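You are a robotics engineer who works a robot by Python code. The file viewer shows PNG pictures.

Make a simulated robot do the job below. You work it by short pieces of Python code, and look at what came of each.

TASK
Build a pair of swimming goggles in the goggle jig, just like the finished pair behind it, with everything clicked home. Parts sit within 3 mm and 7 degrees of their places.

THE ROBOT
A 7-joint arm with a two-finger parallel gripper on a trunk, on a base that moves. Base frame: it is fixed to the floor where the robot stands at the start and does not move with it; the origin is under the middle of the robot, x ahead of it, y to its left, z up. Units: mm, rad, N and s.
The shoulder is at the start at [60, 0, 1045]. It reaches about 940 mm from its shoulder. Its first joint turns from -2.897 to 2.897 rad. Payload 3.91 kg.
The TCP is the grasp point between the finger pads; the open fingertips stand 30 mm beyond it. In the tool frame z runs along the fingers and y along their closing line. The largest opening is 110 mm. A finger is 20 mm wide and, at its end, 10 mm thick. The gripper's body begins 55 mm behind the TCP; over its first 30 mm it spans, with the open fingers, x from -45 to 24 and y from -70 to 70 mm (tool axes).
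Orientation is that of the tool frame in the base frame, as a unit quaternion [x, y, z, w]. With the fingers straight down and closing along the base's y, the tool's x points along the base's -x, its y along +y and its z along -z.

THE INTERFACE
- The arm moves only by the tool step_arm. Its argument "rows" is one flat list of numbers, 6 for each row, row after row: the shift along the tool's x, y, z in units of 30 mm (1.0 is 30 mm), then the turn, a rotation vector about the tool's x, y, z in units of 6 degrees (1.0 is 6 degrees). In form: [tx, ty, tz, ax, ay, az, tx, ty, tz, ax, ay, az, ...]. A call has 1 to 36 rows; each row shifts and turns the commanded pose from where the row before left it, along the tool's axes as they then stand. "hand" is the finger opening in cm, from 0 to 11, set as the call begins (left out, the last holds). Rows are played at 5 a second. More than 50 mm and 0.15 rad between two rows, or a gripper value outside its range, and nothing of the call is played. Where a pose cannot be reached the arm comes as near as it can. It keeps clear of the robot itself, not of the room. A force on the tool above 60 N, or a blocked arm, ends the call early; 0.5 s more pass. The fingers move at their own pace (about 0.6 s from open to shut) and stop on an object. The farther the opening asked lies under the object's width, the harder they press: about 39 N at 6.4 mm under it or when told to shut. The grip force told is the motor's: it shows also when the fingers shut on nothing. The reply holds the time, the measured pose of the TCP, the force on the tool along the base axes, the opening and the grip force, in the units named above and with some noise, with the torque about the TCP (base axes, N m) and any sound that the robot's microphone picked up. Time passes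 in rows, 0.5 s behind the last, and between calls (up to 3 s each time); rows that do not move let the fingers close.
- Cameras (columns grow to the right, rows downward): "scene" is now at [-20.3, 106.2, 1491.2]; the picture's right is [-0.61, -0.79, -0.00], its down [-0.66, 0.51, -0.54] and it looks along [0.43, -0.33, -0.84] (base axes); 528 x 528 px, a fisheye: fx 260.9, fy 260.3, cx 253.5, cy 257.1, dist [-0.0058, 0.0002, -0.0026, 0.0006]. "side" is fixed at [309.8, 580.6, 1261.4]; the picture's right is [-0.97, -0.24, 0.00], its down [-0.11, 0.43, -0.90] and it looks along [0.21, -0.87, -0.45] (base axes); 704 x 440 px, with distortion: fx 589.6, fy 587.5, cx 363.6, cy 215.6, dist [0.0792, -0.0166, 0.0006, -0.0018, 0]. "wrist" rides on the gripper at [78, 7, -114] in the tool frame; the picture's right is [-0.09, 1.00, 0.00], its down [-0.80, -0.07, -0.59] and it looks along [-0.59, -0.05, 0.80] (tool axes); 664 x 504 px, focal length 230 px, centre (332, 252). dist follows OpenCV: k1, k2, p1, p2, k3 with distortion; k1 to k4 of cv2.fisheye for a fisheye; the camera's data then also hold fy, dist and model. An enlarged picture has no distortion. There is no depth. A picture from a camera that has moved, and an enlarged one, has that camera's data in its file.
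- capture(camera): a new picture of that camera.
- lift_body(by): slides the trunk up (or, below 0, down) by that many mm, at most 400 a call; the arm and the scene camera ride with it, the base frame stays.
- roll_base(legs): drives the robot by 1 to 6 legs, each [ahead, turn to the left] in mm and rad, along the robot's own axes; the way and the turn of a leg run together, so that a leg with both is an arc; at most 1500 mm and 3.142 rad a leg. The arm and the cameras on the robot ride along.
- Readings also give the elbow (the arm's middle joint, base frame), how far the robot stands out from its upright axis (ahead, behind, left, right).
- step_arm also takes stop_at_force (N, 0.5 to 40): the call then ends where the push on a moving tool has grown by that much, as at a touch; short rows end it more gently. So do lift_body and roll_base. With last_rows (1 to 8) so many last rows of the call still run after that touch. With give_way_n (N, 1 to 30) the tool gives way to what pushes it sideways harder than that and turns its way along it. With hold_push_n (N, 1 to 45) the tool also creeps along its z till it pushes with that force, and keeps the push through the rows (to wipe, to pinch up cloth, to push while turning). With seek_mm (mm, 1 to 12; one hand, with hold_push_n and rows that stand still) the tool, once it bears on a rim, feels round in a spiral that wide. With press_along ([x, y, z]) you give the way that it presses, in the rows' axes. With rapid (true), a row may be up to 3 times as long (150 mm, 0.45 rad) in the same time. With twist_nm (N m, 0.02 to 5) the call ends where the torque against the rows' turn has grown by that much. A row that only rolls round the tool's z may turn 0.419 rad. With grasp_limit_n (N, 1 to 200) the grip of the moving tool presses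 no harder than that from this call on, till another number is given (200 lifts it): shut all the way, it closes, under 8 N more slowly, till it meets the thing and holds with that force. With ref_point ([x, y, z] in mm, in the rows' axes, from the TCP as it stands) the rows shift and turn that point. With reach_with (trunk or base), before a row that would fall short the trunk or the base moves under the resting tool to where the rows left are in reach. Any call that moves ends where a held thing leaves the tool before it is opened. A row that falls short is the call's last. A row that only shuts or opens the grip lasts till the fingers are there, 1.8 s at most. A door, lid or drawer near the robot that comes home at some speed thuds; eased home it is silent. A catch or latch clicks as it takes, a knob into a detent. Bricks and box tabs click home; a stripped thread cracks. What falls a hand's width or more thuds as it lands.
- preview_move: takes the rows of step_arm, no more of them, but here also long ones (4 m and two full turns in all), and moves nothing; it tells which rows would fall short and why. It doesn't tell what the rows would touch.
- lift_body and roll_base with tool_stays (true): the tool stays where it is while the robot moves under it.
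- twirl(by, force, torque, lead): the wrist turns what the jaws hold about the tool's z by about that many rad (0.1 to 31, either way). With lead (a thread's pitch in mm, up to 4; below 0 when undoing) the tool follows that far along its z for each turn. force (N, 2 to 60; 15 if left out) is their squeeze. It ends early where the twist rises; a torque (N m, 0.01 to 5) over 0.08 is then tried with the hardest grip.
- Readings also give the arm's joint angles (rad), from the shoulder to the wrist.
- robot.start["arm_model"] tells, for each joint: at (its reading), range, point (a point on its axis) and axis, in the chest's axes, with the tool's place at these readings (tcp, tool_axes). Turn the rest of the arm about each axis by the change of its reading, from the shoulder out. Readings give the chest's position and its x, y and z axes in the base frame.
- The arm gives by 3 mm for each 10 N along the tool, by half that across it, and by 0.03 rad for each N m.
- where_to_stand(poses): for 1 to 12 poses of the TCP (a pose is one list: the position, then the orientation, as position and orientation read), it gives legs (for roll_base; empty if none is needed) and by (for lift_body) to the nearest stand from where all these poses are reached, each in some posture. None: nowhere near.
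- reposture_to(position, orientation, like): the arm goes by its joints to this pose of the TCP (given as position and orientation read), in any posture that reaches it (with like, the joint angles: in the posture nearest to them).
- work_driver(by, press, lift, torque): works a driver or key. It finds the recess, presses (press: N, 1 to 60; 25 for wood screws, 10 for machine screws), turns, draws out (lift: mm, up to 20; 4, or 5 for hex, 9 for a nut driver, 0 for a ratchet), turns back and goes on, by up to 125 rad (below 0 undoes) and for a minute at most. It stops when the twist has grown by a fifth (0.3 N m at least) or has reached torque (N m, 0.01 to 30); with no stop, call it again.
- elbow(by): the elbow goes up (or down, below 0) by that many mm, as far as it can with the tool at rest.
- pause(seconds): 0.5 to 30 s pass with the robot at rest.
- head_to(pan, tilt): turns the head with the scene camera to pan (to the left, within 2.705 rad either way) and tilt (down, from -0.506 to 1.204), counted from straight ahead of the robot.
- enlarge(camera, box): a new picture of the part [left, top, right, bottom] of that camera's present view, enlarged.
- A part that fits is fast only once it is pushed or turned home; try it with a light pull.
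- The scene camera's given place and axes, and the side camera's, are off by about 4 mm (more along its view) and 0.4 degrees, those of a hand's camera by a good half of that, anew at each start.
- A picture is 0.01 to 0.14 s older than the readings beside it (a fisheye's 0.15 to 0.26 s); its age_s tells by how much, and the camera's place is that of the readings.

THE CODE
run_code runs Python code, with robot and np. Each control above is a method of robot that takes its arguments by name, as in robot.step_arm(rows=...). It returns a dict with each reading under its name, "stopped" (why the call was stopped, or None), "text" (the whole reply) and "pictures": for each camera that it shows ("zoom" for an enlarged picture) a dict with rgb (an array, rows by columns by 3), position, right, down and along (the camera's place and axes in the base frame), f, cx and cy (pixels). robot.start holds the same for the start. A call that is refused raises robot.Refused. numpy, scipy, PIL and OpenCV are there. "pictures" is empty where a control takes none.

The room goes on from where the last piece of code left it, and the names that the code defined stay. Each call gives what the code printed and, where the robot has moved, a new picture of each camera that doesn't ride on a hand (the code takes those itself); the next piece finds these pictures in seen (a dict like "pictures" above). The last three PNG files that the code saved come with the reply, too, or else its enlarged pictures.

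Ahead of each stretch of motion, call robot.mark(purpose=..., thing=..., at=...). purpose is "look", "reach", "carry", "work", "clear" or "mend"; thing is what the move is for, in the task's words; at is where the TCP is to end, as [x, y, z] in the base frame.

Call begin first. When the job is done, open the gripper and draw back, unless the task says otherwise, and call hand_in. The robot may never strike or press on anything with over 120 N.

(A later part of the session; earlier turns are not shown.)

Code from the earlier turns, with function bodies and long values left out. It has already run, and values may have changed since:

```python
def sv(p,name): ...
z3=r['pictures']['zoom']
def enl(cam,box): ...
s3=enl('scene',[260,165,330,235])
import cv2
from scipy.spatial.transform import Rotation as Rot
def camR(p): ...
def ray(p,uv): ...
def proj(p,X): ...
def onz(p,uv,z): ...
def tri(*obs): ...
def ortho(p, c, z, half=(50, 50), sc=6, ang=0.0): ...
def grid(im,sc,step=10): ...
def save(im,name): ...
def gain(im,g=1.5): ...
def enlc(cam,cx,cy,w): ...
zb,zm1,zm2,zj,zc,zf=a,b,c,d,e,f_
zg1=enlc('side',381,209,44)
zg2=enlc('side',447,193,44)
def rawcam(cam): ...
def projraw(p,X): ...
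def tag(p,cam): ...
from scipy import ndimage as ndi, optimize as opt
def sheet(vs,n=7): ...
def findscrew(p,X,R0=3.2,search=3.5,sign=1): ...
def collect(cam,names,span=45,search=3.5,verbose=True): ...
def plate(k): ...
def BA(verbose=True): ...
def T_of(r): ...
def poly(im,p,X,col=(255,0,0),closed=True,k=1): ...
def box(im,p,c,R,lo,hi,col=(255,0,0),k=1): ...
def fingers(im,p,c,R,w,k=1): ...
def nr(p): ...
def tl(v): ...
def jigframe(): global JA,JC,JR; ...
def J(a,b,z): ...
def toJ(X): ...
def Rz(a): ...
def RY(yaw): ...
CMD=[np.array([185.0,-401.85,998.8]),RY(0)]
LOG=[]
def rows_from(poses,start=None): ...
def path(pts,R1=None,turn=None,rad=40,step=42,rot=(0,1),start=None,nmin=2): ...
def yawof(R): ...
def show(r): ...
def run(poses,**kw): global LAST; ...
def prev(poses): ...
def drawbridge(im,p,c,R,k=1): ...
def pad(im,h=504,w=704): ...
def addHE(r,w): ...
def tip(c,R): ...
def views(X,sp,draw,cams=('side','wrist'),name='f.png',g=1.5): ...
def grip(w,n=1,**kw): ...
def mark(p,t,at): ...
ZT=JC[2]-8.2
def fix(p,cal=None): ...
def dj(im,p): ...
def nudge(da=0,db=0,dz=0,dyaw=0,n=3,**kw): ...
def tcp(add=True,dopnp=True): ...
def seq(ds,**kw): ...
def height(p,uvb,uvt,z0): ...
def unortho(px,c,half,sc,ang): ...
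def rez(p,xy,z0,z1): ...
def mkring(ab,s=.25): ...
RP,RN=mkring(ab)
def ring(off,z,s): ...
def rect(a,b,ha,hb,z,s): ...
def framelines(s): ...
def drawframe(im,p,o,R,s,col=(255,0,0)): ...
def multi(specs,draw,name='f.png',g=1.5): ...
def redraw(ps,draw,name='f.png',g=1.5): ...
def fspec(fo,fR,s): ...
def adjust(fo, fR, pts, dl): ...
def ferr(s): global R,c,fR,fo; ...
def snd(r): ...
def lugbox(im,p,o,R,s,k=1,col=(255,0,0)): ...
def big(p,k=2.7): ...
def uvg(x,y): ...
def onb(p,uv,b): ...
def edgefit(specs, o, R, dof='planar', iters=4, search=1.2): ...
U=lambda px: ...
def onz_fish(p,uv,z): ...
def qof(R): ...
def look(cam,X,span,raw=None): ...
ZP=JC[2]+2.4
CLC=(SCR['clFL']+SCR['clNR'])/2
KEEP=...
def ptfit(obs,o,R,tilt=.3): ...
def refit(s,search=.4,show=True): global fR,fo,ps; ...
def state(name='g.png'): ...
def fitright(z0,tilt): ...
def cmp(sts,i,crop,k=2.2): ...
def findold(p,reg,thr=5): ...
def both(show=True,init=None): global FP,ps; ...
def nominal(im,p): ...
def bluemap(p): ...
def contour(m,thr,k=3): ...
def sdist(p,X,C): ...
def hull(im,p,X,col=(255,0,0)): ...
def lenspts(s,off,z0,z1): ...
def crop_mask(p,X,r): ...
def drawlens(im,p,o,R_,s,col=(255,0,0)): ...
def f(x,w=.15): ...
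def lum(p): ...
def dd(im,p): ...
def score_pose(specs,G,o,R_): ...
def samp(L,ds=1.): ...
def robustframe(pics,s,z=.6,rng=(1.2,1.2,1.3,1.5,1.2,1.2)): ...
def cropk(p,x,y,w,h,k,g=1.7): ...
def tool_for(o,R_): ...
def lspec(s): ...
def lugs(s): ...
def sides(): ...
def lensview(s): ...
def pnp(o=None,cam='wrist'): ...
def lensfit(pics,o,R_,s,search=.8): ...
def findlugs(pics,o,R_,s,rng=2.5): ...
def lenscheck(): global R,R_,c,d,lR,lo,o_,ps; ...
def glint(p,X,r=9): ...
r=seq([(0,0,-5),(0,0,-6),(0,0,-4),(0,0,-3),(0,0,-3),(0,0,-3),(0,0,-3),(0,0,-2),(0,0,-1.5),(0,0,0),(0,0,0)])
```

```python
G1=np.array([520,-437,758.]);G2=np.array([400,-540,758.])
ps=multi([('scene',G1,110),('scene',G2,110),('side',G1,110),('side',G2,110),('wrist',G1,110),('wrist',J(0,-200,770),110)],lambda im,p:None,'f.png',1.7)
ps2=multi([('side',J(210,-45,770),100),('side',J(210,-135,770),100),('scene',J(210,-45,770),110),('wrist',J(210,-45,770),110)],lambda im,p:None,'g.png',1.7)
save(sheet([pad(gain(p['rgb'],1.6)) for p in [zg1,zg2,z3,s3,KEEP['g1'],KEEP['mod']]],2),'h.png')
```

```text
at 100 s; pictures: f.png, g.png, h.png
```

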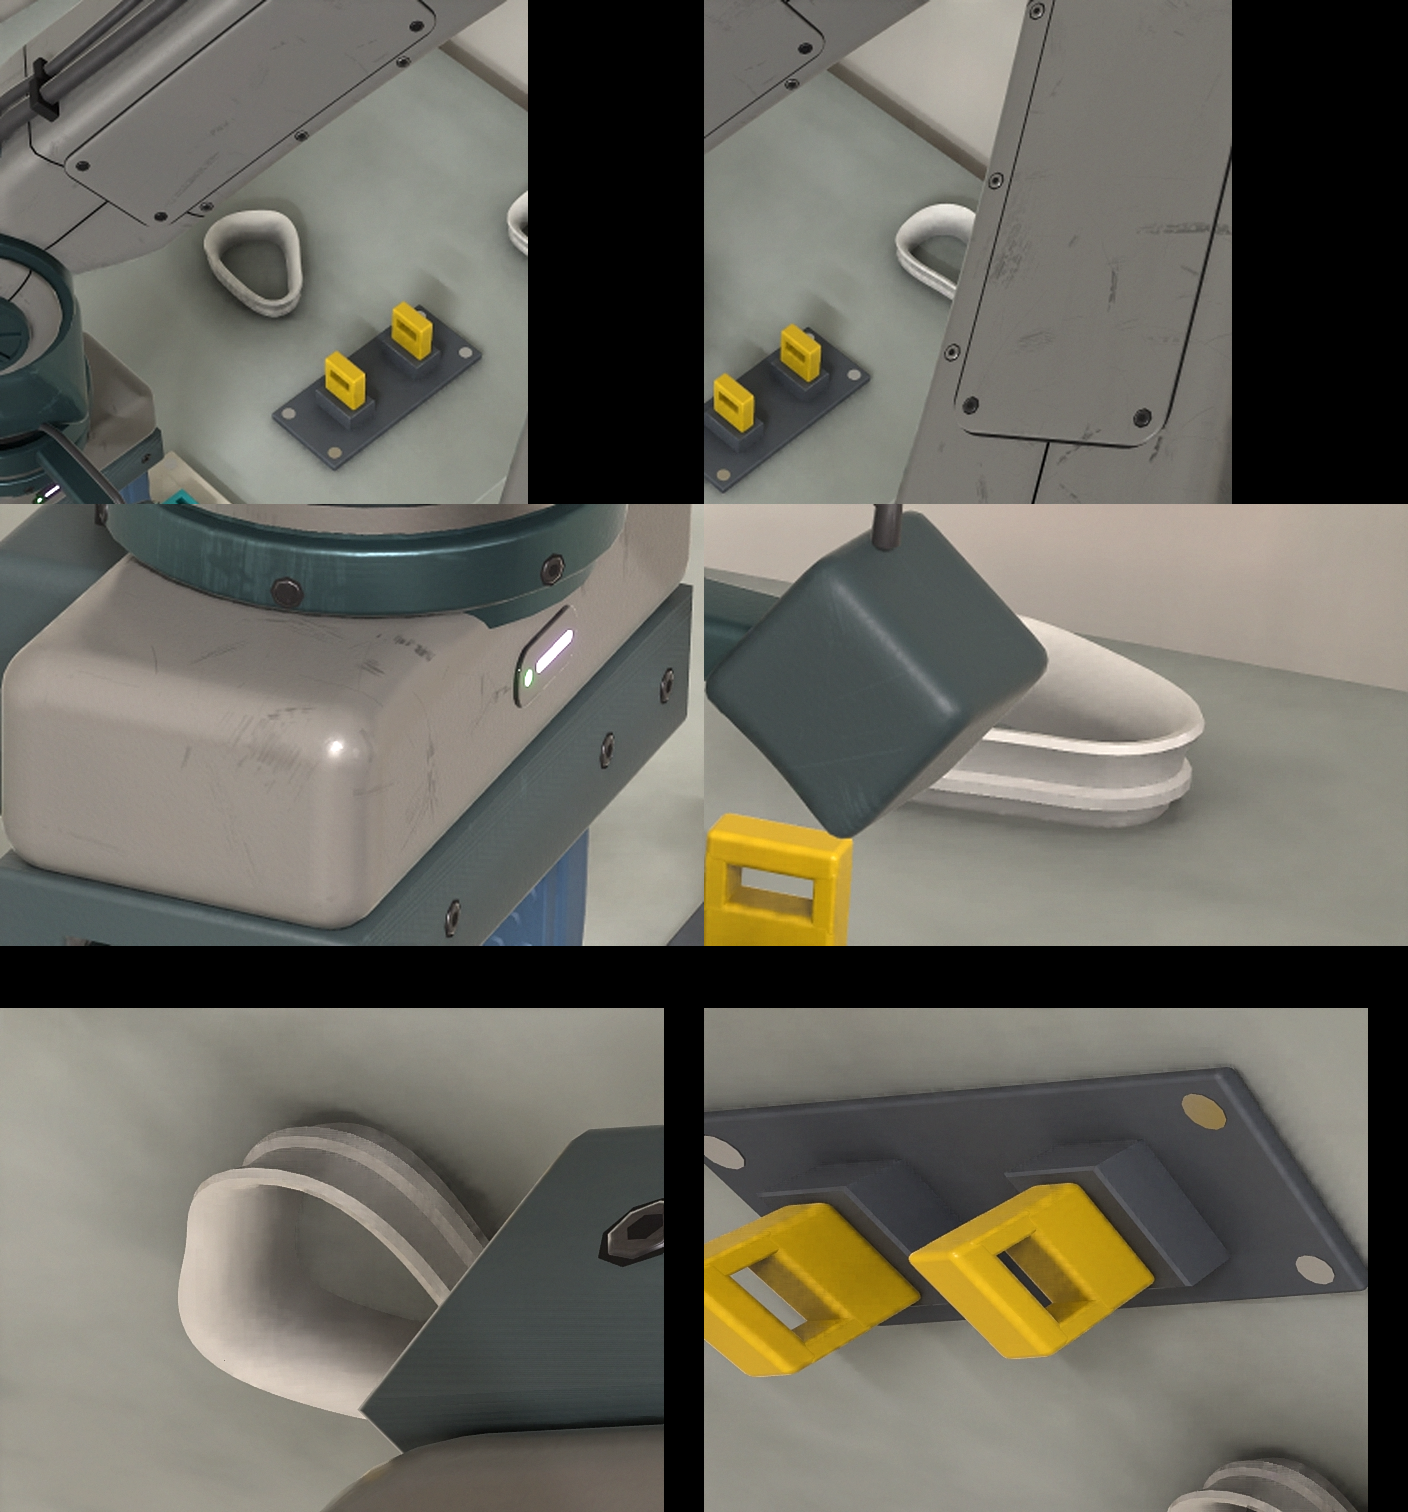

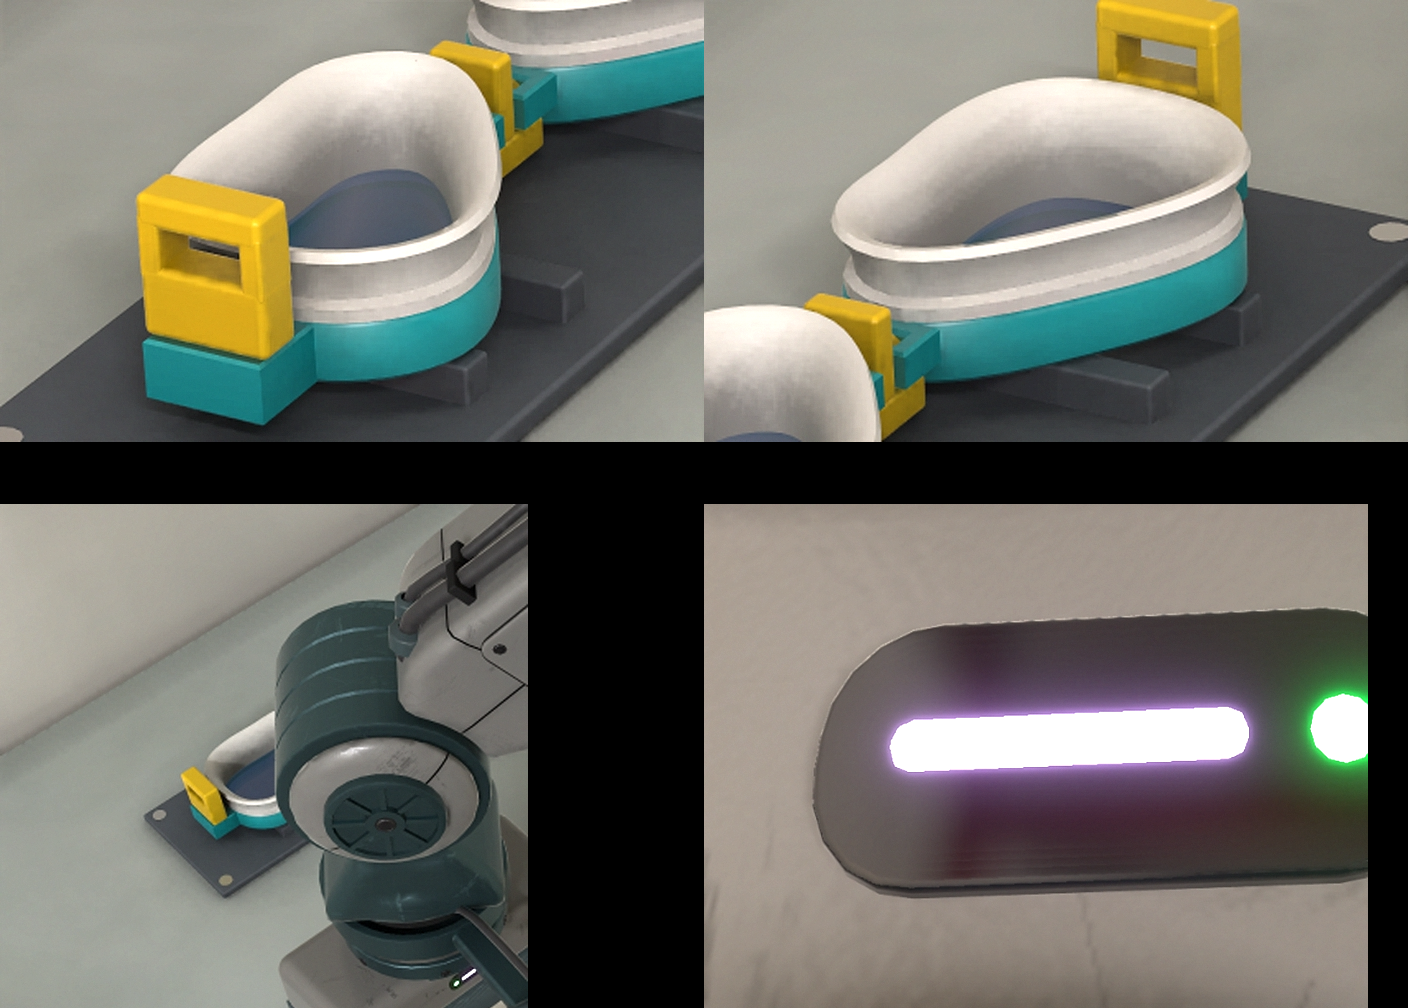

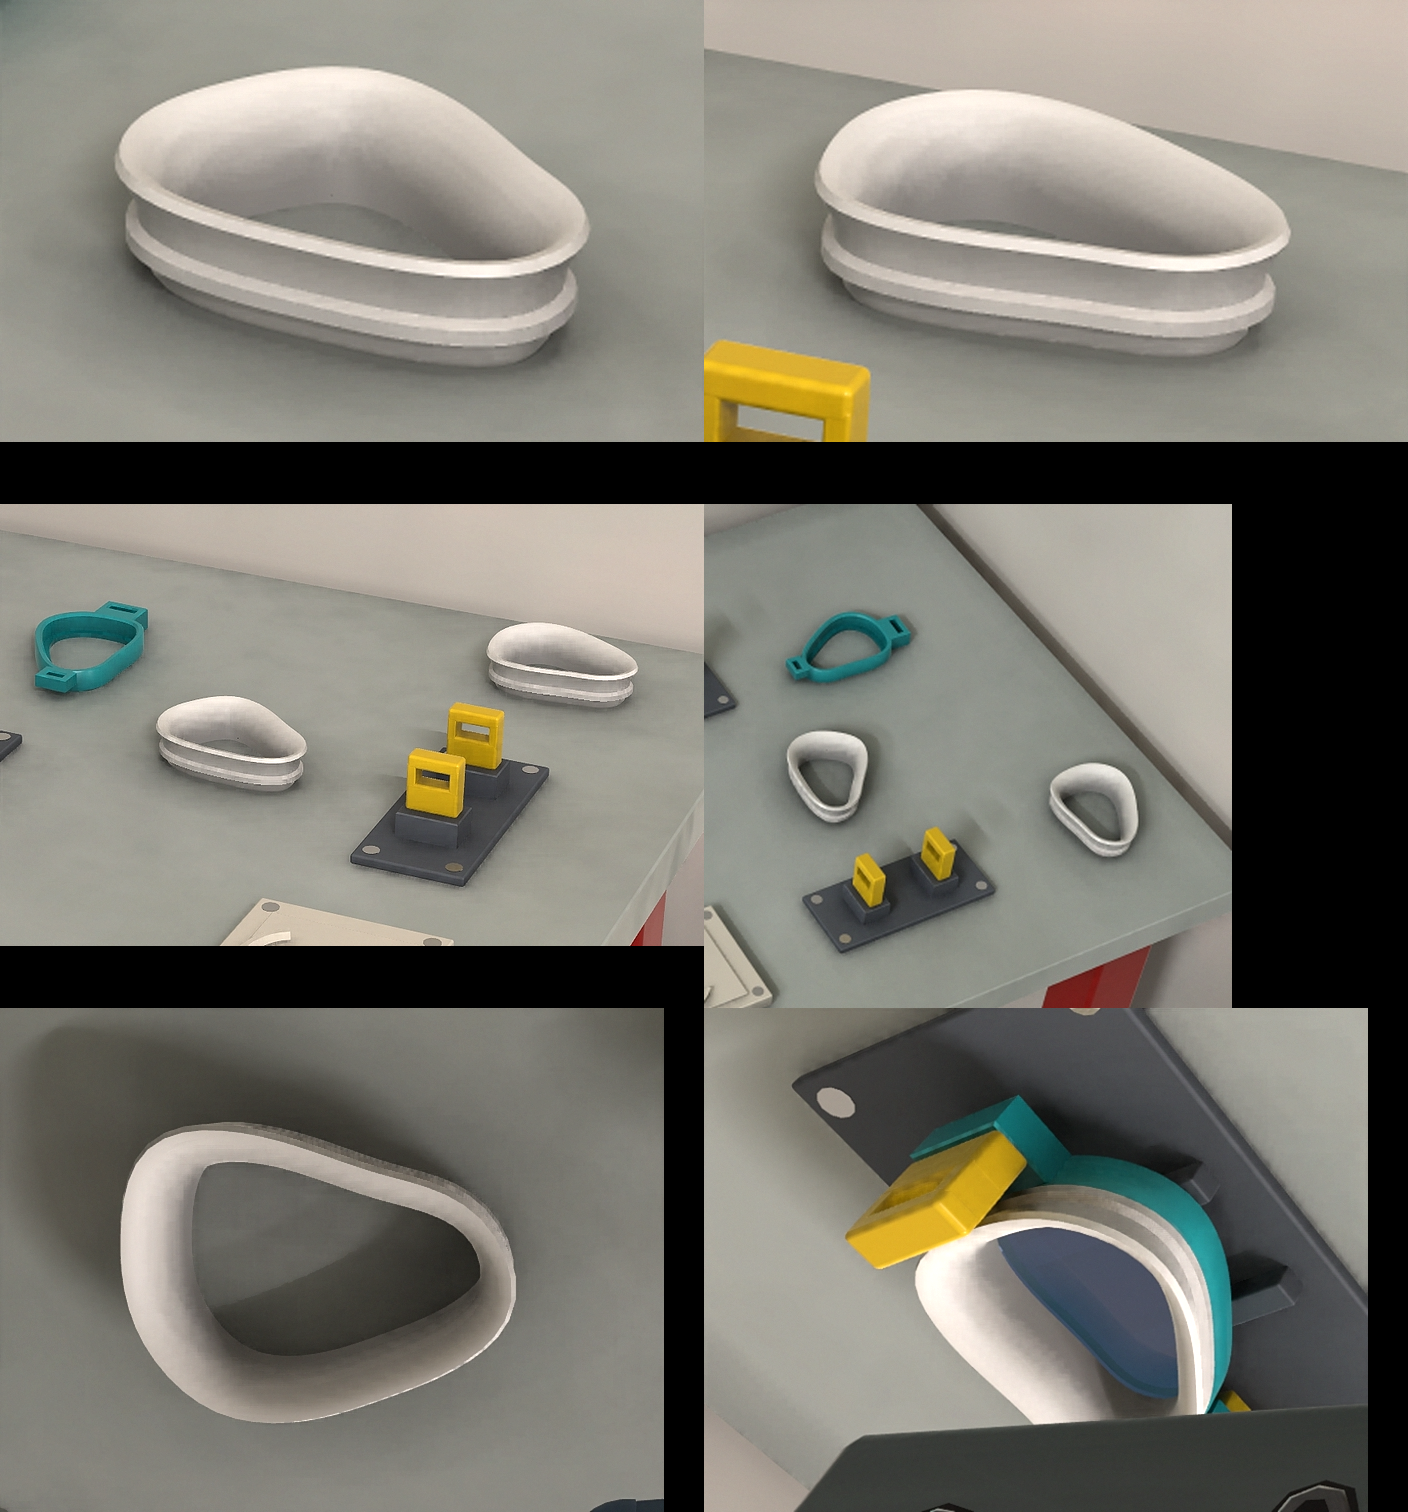

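```python
PS1=ps;PS2=ps2
print([ (l['time'],l.get('heard')) for l in LOG if l.get('heard')])
print(RP.min(0),RP.max(0),len(RP))
g1p=[fix(zg1),fix(KEEP['g1']),PS1[0],PS1[4],fix(s3),fix(z3)]
g2p=[fix(zg2),PS1[3],PS1[1],fix(s3),fix(z3)]
cen=lambda s:np.array([RP[:,0].mean(),s*RP[:,1].mean(),0])
R1=JR@Rz(-np.pi/2);o1=np.r_[G1[:2],ZT]-R1@cen(1)
R2=JR@Rz(np.pi/2);o2=np.r_[G2[:2],ZT]-R2@cen(-1)
def drawseal0(im,p,o,R,s,prof=[(-1.4,0),(1.5,5),(1.5,7),(2,15)]):
    for (off,z),col in zip(prof,[(0,0,255),(0,160,0),(0,160,0),(255,0,0),(255,0,0)]): poly(im,p,ring(off,z,s)@R.T+o,col)
ims=[]
for p in g1p:
    im=gain(p['rgb'],1.5).copy();drawseal0(im,p,o1,R1,1);drawseal0(im,p,o2,R2,-1);ims.append(pad(im))
save(sheet(ims,2),'f.png')
```

```text
[(96.3, 'snap'), (99.8, 'snap')]
[-22.71  13.06] [18.99 70.03] 120
at 100 s; pictures: f.png
```

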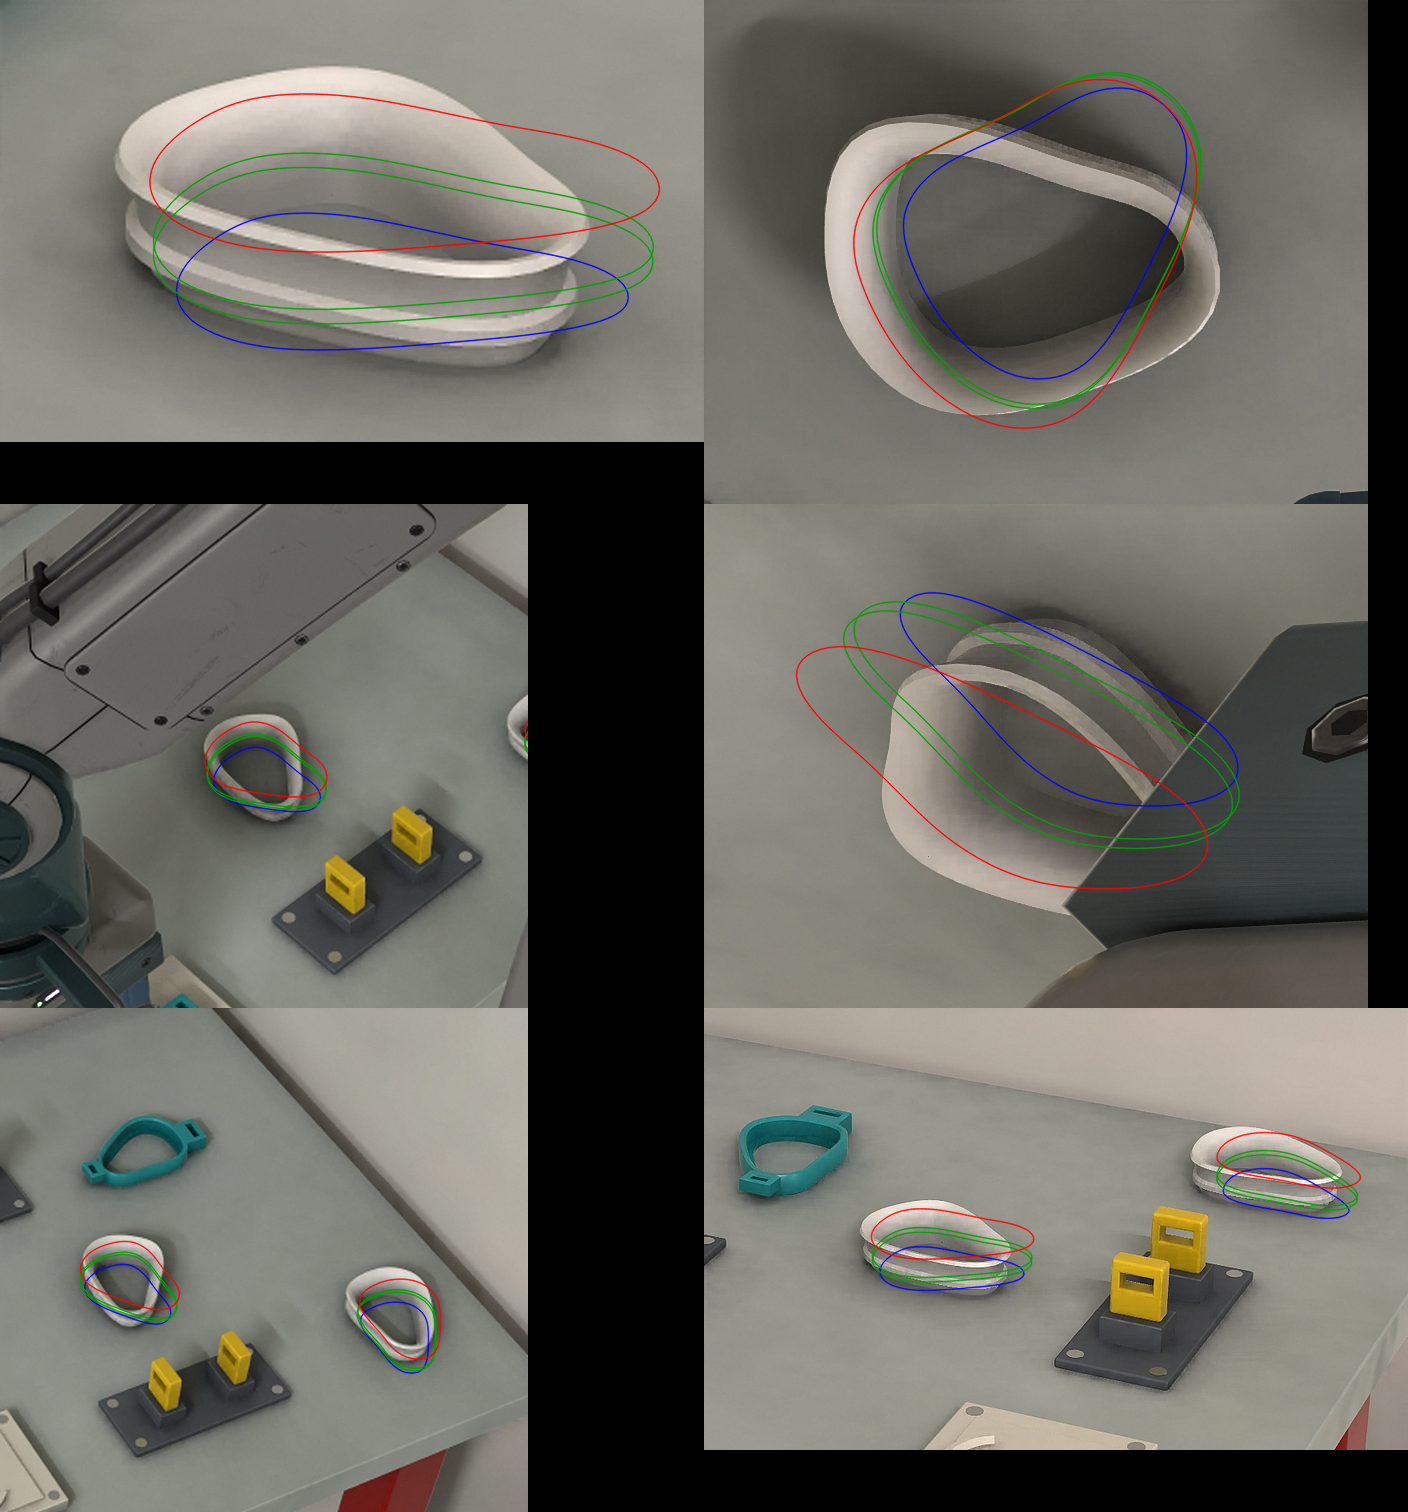

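```python
def sdpoly(P,C):
    A=P;B=np.roll(P,-1,0);d=B-A;w=C[:,None]-A[None];t=np.clip((w*d).sum(-1)/(d*d).sum(-1),0,1);D=np.linalg.norm(w-t[...,None]*d,axis=-1).min(1)
    y=C[:,1:2];cr=((A[:,1]<=y)!=(B[:,1]<=y))&(C[:,0:1]<A[:,0]+(y-A[:,1])*d[:,0]/(d[:,1]+1e-12));return np.where(cr.sum(1)%2==1,-D,D)
def wmask(p,X,rad=48,thr=None):
    g=ndi.gaussian_filter(p['rgb'].astype(float),(1,1,0));m=g[...,0]
    uv=proj(p,X);k=p['f']/((X-p['position'])@p['along']);yy,xx=np.mgrid[:m.shape[0],:m.shape[1]];d=np.hypot(xx-uv[0],yy-uv[1])/k
    bg=np.median(m[(d>38)&(d<48)]);hi=np.percentile(m[d<35],97)
    return np.where(d<rad,m,0),bg+(hi-bg)*(thr or .3)
def toppts(p,X,thr=None):
    m,t=wmask(p,X,thr=thr);return contour(m,t)
ims=[];SC={}
for nm,p,X in [('a',g1p[0],G1),('b',g1p[1],G1),('c',g1p[2],G1),('d',g1p[4],G1),('e',g2p[0],G2+[8,0,0]),('f',g2p[3],G2+[8,0,0])]:
    C=toppts(p,X);SC[nm]=(p,C);im=gain(p['rgb'],1.5).copy()
    for u in C: cv2.circle(im,(int(round(u[0])),int(round(u[1]))),1,(255,0,0),-1)
    ims.append(pad(im))
save(sheet(ims,2),'f.png')
```

```text
at 100 s; pictures: f.png
```

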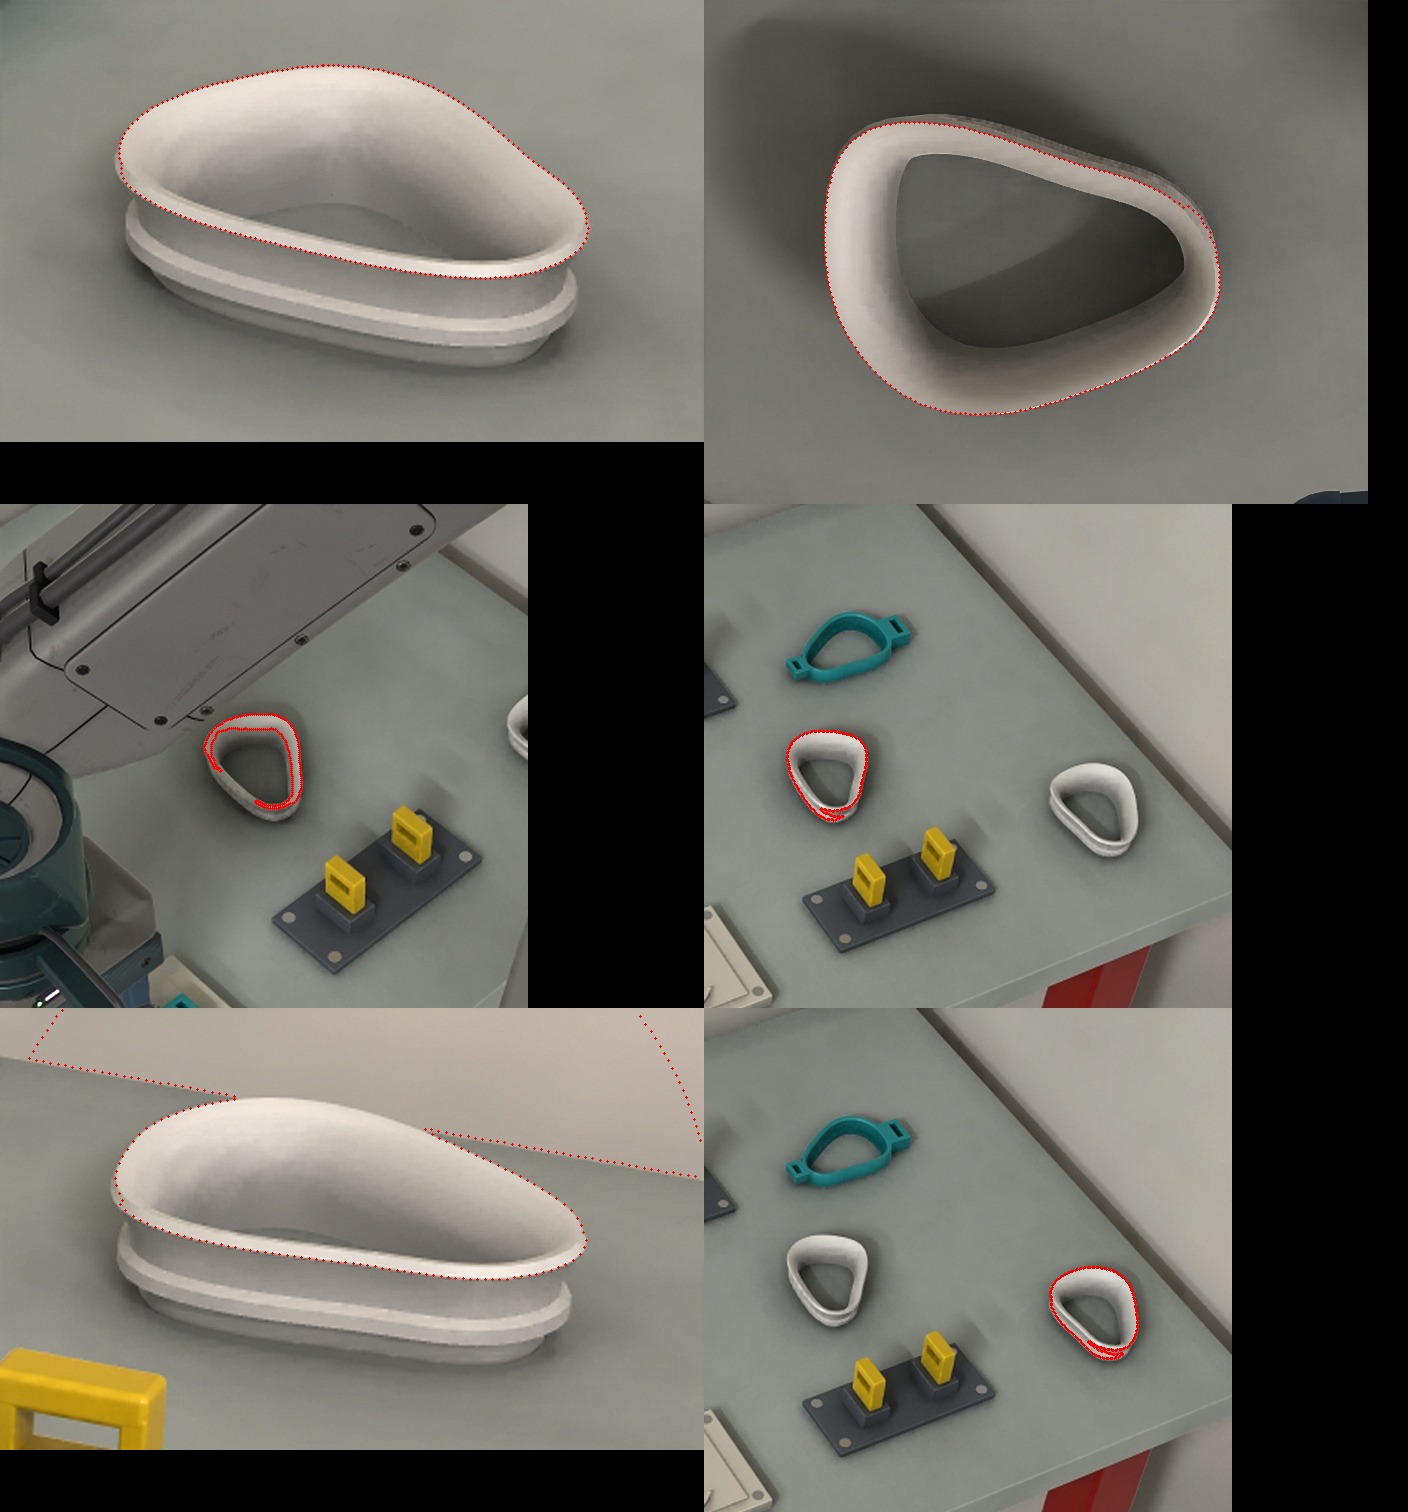

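```python
def topres(obs,o,R,s,off,h,sl=(0,0)):
    r=[]
    for p,C in obs:
        k=p['f']/((o+R@cen(s)-p['position'])@p['along'])
        ds=[]
        for dz,do in((0,-.5),(-1.1,0)):
            X=ring(off+do,h+dz,s);X[:,2]+=sl[0]*X[:,0]+sl[1]*(s*X[:,1]-43)
            ds.append(sdpoly(proj(p,X@R.T+o),C)/k)
        r.append(np.minimum(*ds))
    return np.concatenate(r)
Ce=SC['e'][1];Ce=Ce[(Ce[:,0]>110)&(Ce[:,0]<595)&(Ce[:,1]>50+ (Ce[:,0])*(172-50)/704+8)]
for nm,obs,G in [('seal1',[SC['a'],SC['b']],G1),('seal2',[(SC['e'][0],Ce),(SC['f'][0],SC['f'][1][SC['f'][1][:,1]<320])],G2+[8,0,0])]:
  obs=[(p,C[::2]) for p,C in obs]
  for s in(1,-1):
    out=[]
    for th in np.radians(np.arange(-180,180,45)):
        def f(x):
            R=Rz(x[2]/30);o=np.r_[x[:2],ZT]-R@cen(s);return topres(obs,o,R,s,x[3],x[4])
        q=opt.least_squares(f,[G[0],G[1],th*30,2,16],loss='soft_l1',f_scale=.3,max_nfev=25)
        out.append((np.sqrt(np.mean(q.fun**2)),np.degrees(q.x[2]/30),q.x))
    out.sort(key=lambda t:t[0]);print(nm,s,[(round(a,3),round(b,1),x) for a,b,x in out[:2]])
```

```text
seal1 1 [(np.float64(0.328), np.float64(-140.6), array([ 524.48, -436.56,  -73.62,    2.93,   15.99])), (np.float64(0.328), np.float64(-140.6), array([ 524.48, -436.56,  -73.62,    2.93,   15.99]))]
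seal1 -1 [(np.float64(0.488), np.float64(-284.5), array([ 524.35, -436.53, -148.97,    2.95,   16.02])), (np.float64(0.488), np.float64(75.5), array([ 524.35, -436.53,   39.54,    2.96,   16.02]))]
seal2 1 [(np.float64(0.987), np.float64(-130.8), array([ 408.92, -540.44,  -68.48,    3.38,   16.26])), (np.float64(0.987), np.float64(-130.8), array([ 408.92, -540.44,  -68.48,    3.38,   16.26]))]
seal2 -1 [(np.float64(0.842), np.float64(84.4), array([ 408.89, -540.31,   44.2 ,    3.4 ,   16.37])), (np.float64(0.842), np.float64(84.4), array([ 408.89, -540.31,   44.2 ,    3.4 ,   16.37]))]
at 100 s; pictures: none, as the robot has not moved
```

```python
R1=Rz(np.radians(-140.6));o1=np.r_[524.48,-436.56,ZT]-R1@cen(1)
R2=Rz(np.radians(84.4));o2=np.r_[408.9,-540.3,ZT]-R2@cen(-1)
prof=[(-1.4,0),(1.5,5),(1.5,7),(2.9,15.2)]
ims=[]
for p in [g1p[0],g1p[1],g1p[3],g2p[0],g2p[1]]:
    im=gain(p['rgb'],1.5).copy();drawseal0(im,p,o1,R1,1,prof);drawseal0(im,p,o2,R2,-1,prof);ims.append(pad(im))
save(sheet(ims,2),'f.png')
```

```text
at 100 s; pictures: f.png
```

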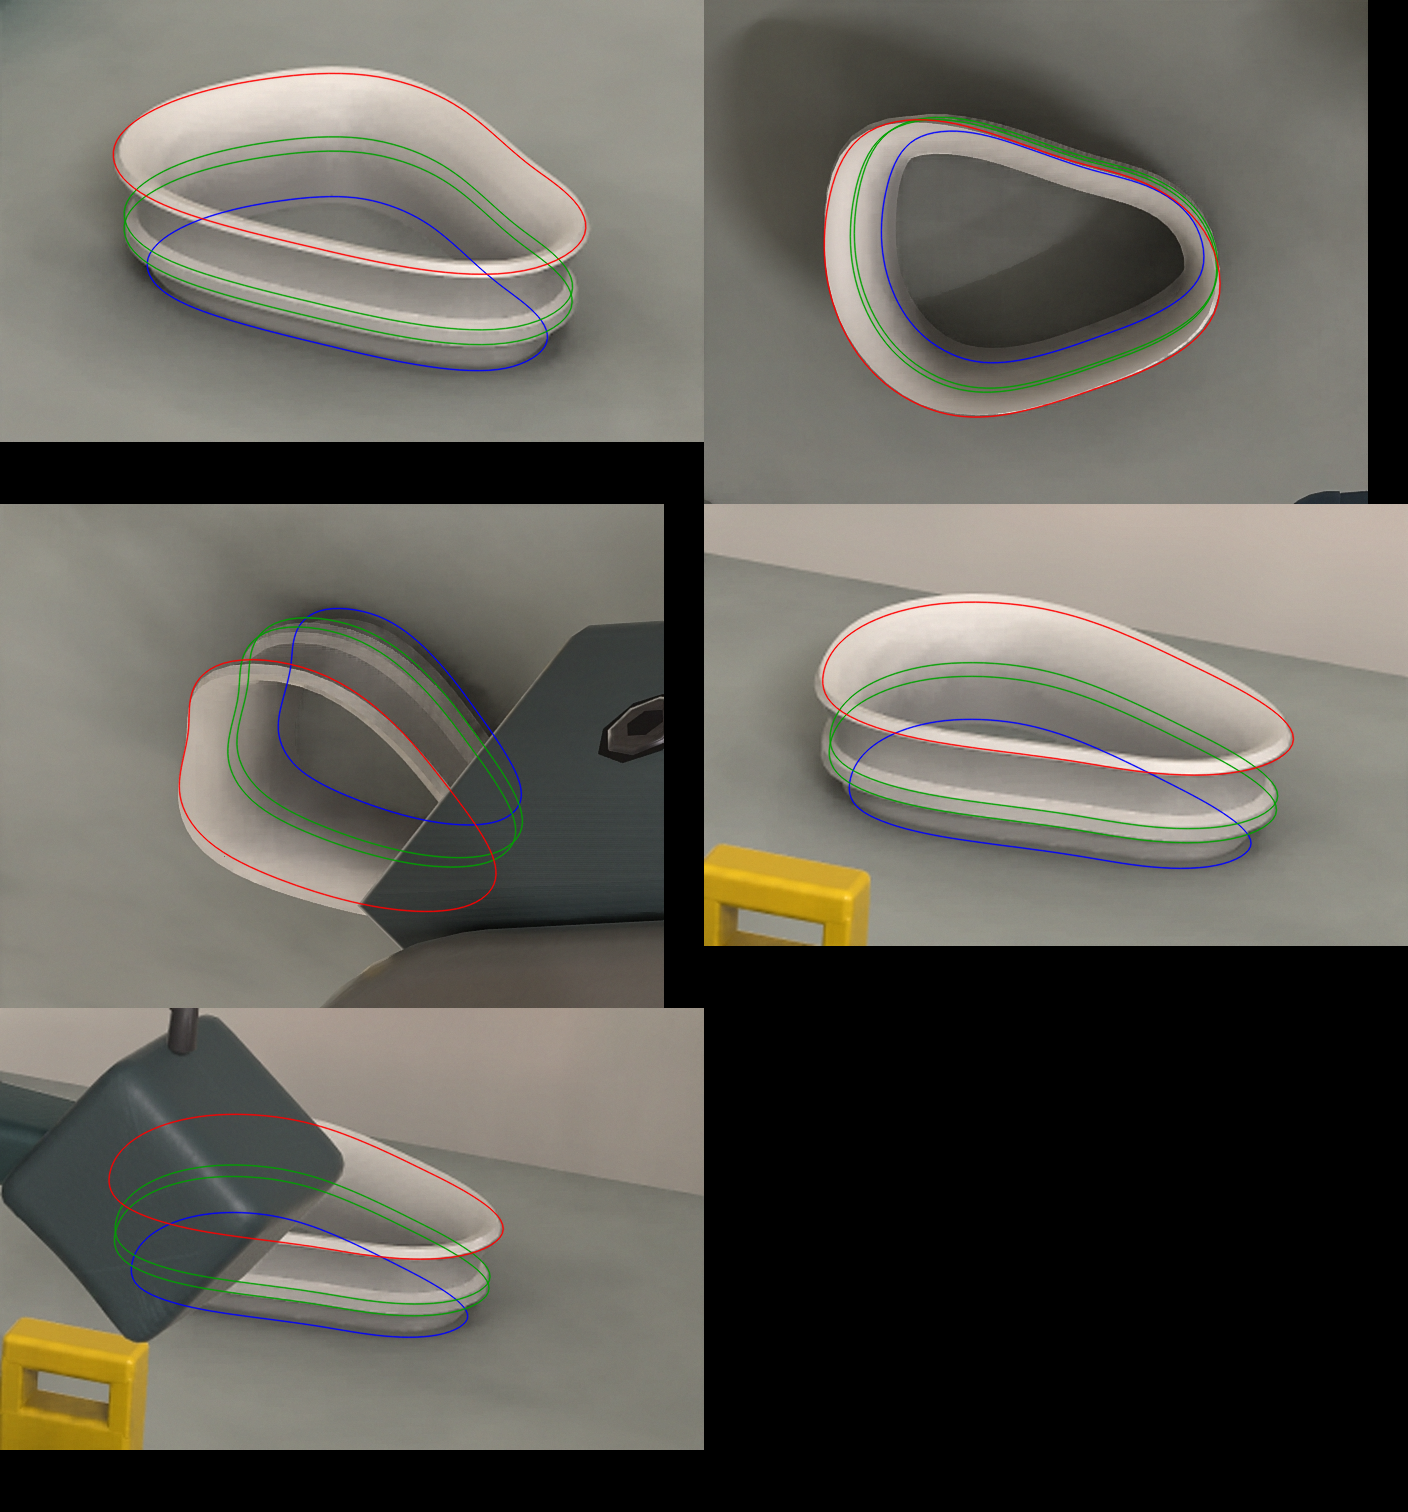

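```python
print(CLC,toJ(CLC) if len(CLC)==3 else None)
c,R=tcp();print(toJ(tip(c,R)))
K1=J(0,-178,785);K2=J(0,-222,785)
def drawclip0(im,p):
    for K in(K1,K2): box(im,p,K,JR,(-10,-3.5,-19),(10,3.5,0))
PC=multi([('side',K1-[0,0,12],60),('side',K2-[0,0,12],60),('wrist',K1-[0,0,12],70),('wrist',K2-[0,0,12],70)],drawclip0,'f.png',1.5)
ims=[]
for p in [fix(zc),fix(KEEP['cl'])]:
    im=gain(p['rgb'],1.5).copy();drawclip0(im,p);ims.append(pad(im))
save(sheet(ims,2),'g.png')
```

```text
[ 434.01 -411.9   752.97] [   0.04 -200.16  752.97]
pnp 7 [-0.66 -0.81  0.11] [-0.05 -0.01 -0.03] cost 2.2
[  1.69  -0.57 762.77]
at 100 s; pictures: f.png, g.png
```

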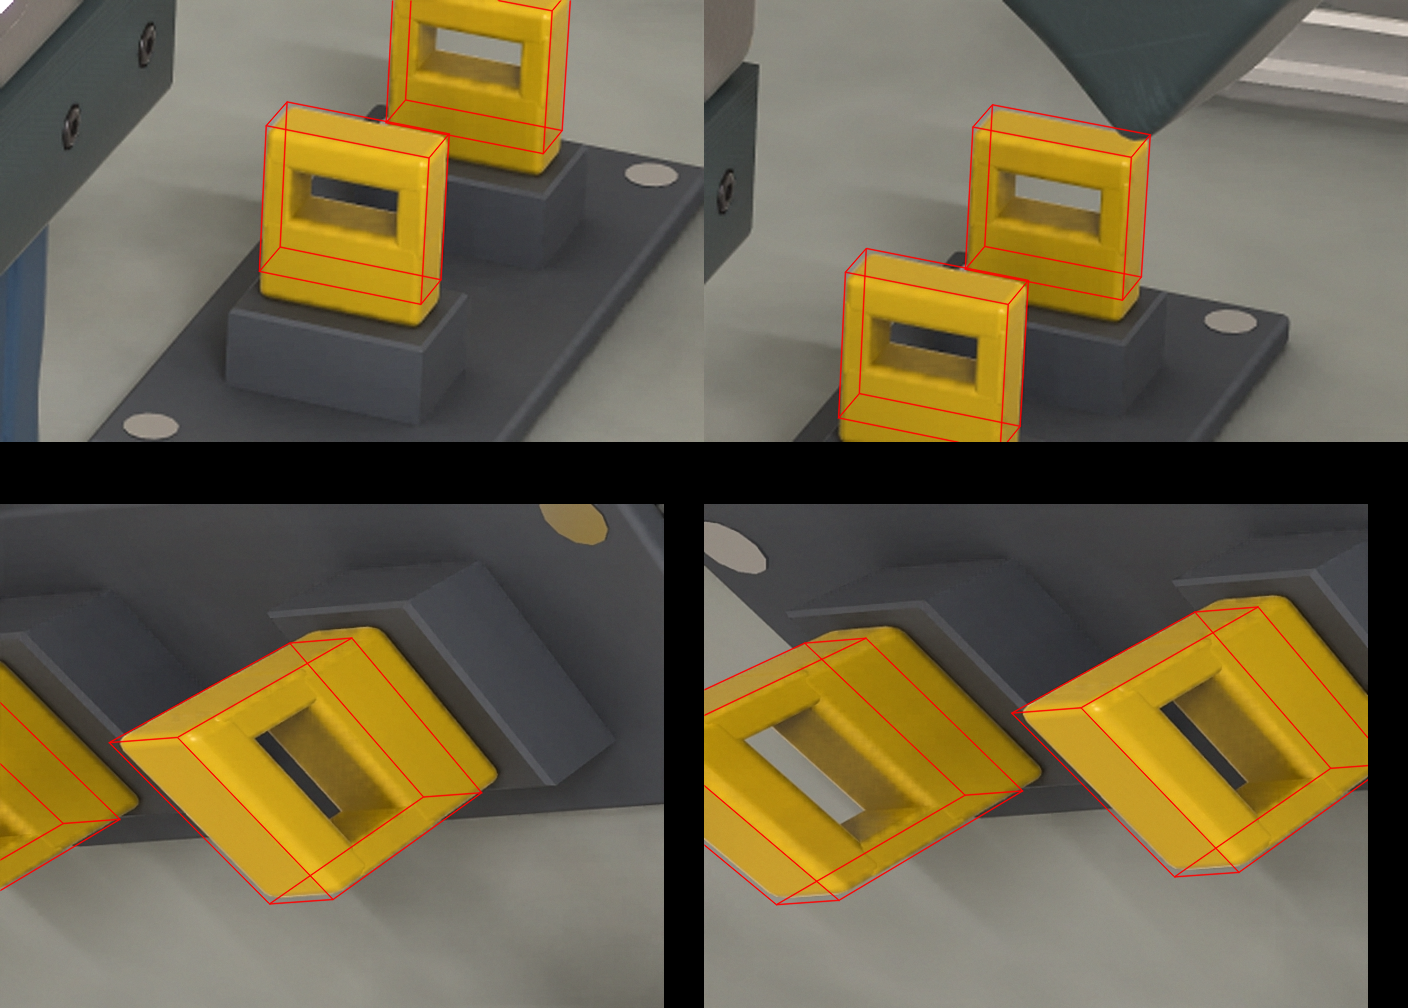

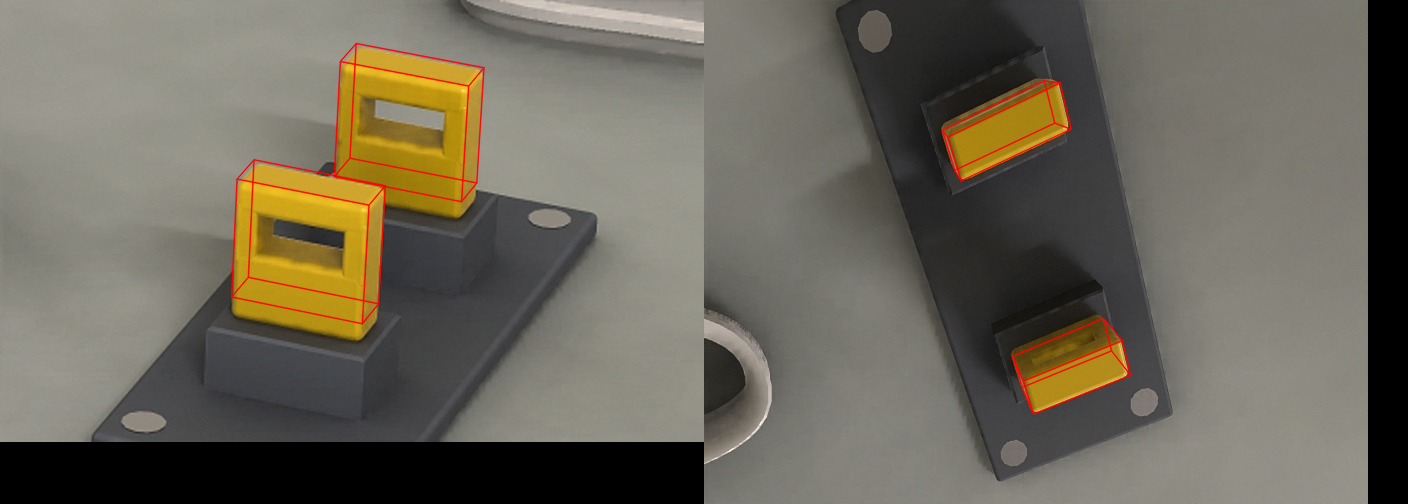

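```python
def ymask(p):
    g=p['rgb'].astype(float);return (g[...,0]-g[...,2])/(g[...,0]+g[...,2]+20)
def rbox(h=(10,3.5,11),r=1.):
    S=np.array([[np.cos(a)*np.cos(e),np.sin(a)*np.cos(e),np.sin(e)] for a in np.linspace(0,np.pi/2,5) for e in np.linspace(0,np.pi/2,5)])
    return np.vstack([(np.array(h)-r+r*S)*[i,j,k] for i in(1,-1) for j in(1,-1) for k in(1,-1)])+[0,0,h[2]]
def ycont(p,o,R,tol=1.3,thr=.35):
    m=ndi.gaussian_filter(ymask(p),.7);k=3
    M=(cv2.resize(m,None,fx=k,fy=k,interpolation=cv2.INTER_LINEAR)>thr).astype(np.uint8)
    cs,_=cv2.findContours(M,cv2.RETR_EXTERNAL,cv2.CHAIN_APPROX_NONE);C=(np.vstack([c[:,0] for c in cs if len(c)>100])+.5)/k-.5
    C=C[(C>3).all(1)&(C[:,0]<m.shape[1]-4)&(C[:,1]<m.shape[0]-4)][::6]
    d=sdist(p,rbox()@R.T+o,C);return C[abs(d)<tol]
KO=[]
for b,pp in((-178,[PC[0],PC[2],fix(zc),fix(KEEP['cl'])]),(-222,[PC[1],PC[3],fix(zc),fix(KEEP['cl'])])):
    o=J(0,b,762.7);obs=[(p,ycont(p,o,JR)) for p in pp]
    def f(x):
        R=JR@Rot.from_rotvec(x[3:6]/20).as_matrix();return np.concatenate([sdist(p,rbox(x[6:9],x[9])@R.T+o+JR@x[:3],C) for p,C in obs])
    q=opt.least_squares(f,[0,0,0,0,0,0,10,3.5,11,1],loss='cauchy',f_scale=.1);print(toJ(o+JR@q.x[:3]),np.degrees(q.x[3:6]/20),q.x[6:],np.median(abs(q.fun)));KO.append(o+JR@q.x[:3])
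mark('reach','strap clip',J(0,-178,798.5))
P=path([J(0.3,-0.2,842),J(-0.3,-178.3,838)],RY(JA),rad=28,step=42)
print(len(P));print([toJ(p[0]-[0,0,30]).round(0) for p in P])
r=run(P)
c,R=tcp();print(toJ(tip(c,R)),np.degrees(Rot.from_matrix(R@RY(JA).T).as_rotvec()))
def dr(im,p):
    nominal(im,p)
    for K in KO: box(im,p,K,JR,(-10,-3.5,0),(10,3.5,22))
ps=multi([('side',J(0,45,ZP+6),75),('side',J(0,-45,ZP+6),75),('wrist',KO[0]+[0,0,12],70),('wrist',KO[1]+[0,0,12],70)],dr)
```

```text
[  -0.03 -178.14  762.77] [ 0.29  0.29 -0.24] [ 9.85  3.95 10.83  0.82] 0.0349897793547948
[  -0.01 -221.89  762.77] [ 0.24 -0.19  0.09] [ 9.91  3.8  10.96  1.11] 0.053430963849620525
8
[array([  0.,  -0., 757.]), array([  0.,  -0., 786.]), array([  0., -24., 811.]), array([  0., -63., 811.]), array([  -0., -101.,  810.]), array([  -0., -140.,  809.]), array([  -0., -169.,  808.]), array([  -0., -178.,  808.])]
t 101.9 stop None pos [ 438.3 -389.5  840.8] J [  -0.09 -177.35  810.8 ] yaw -11.25 err [0.39 0.89 2.8 ] [ 0.11 -0.01 -0.11] F [-0.2, 1.1, 0.0] T [-0.02, 0.02, -0.03] w 79.8 0.1 q [-1.717, -1.033, -1.997, 2.046, -1.21, 0.99, 0.288]
    {"joints allow a turn about the tool's z of": [2.967, -3.316]}
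pnp 6 [ 0.28 -0.53  0.38] [-0.03  0.02 -0.03] cost 1.5
[  -0.35 -178.05  809.85] [ 0.12 -0.01 -0.05]
at 102 s; pictures: scene, side, f.png
```

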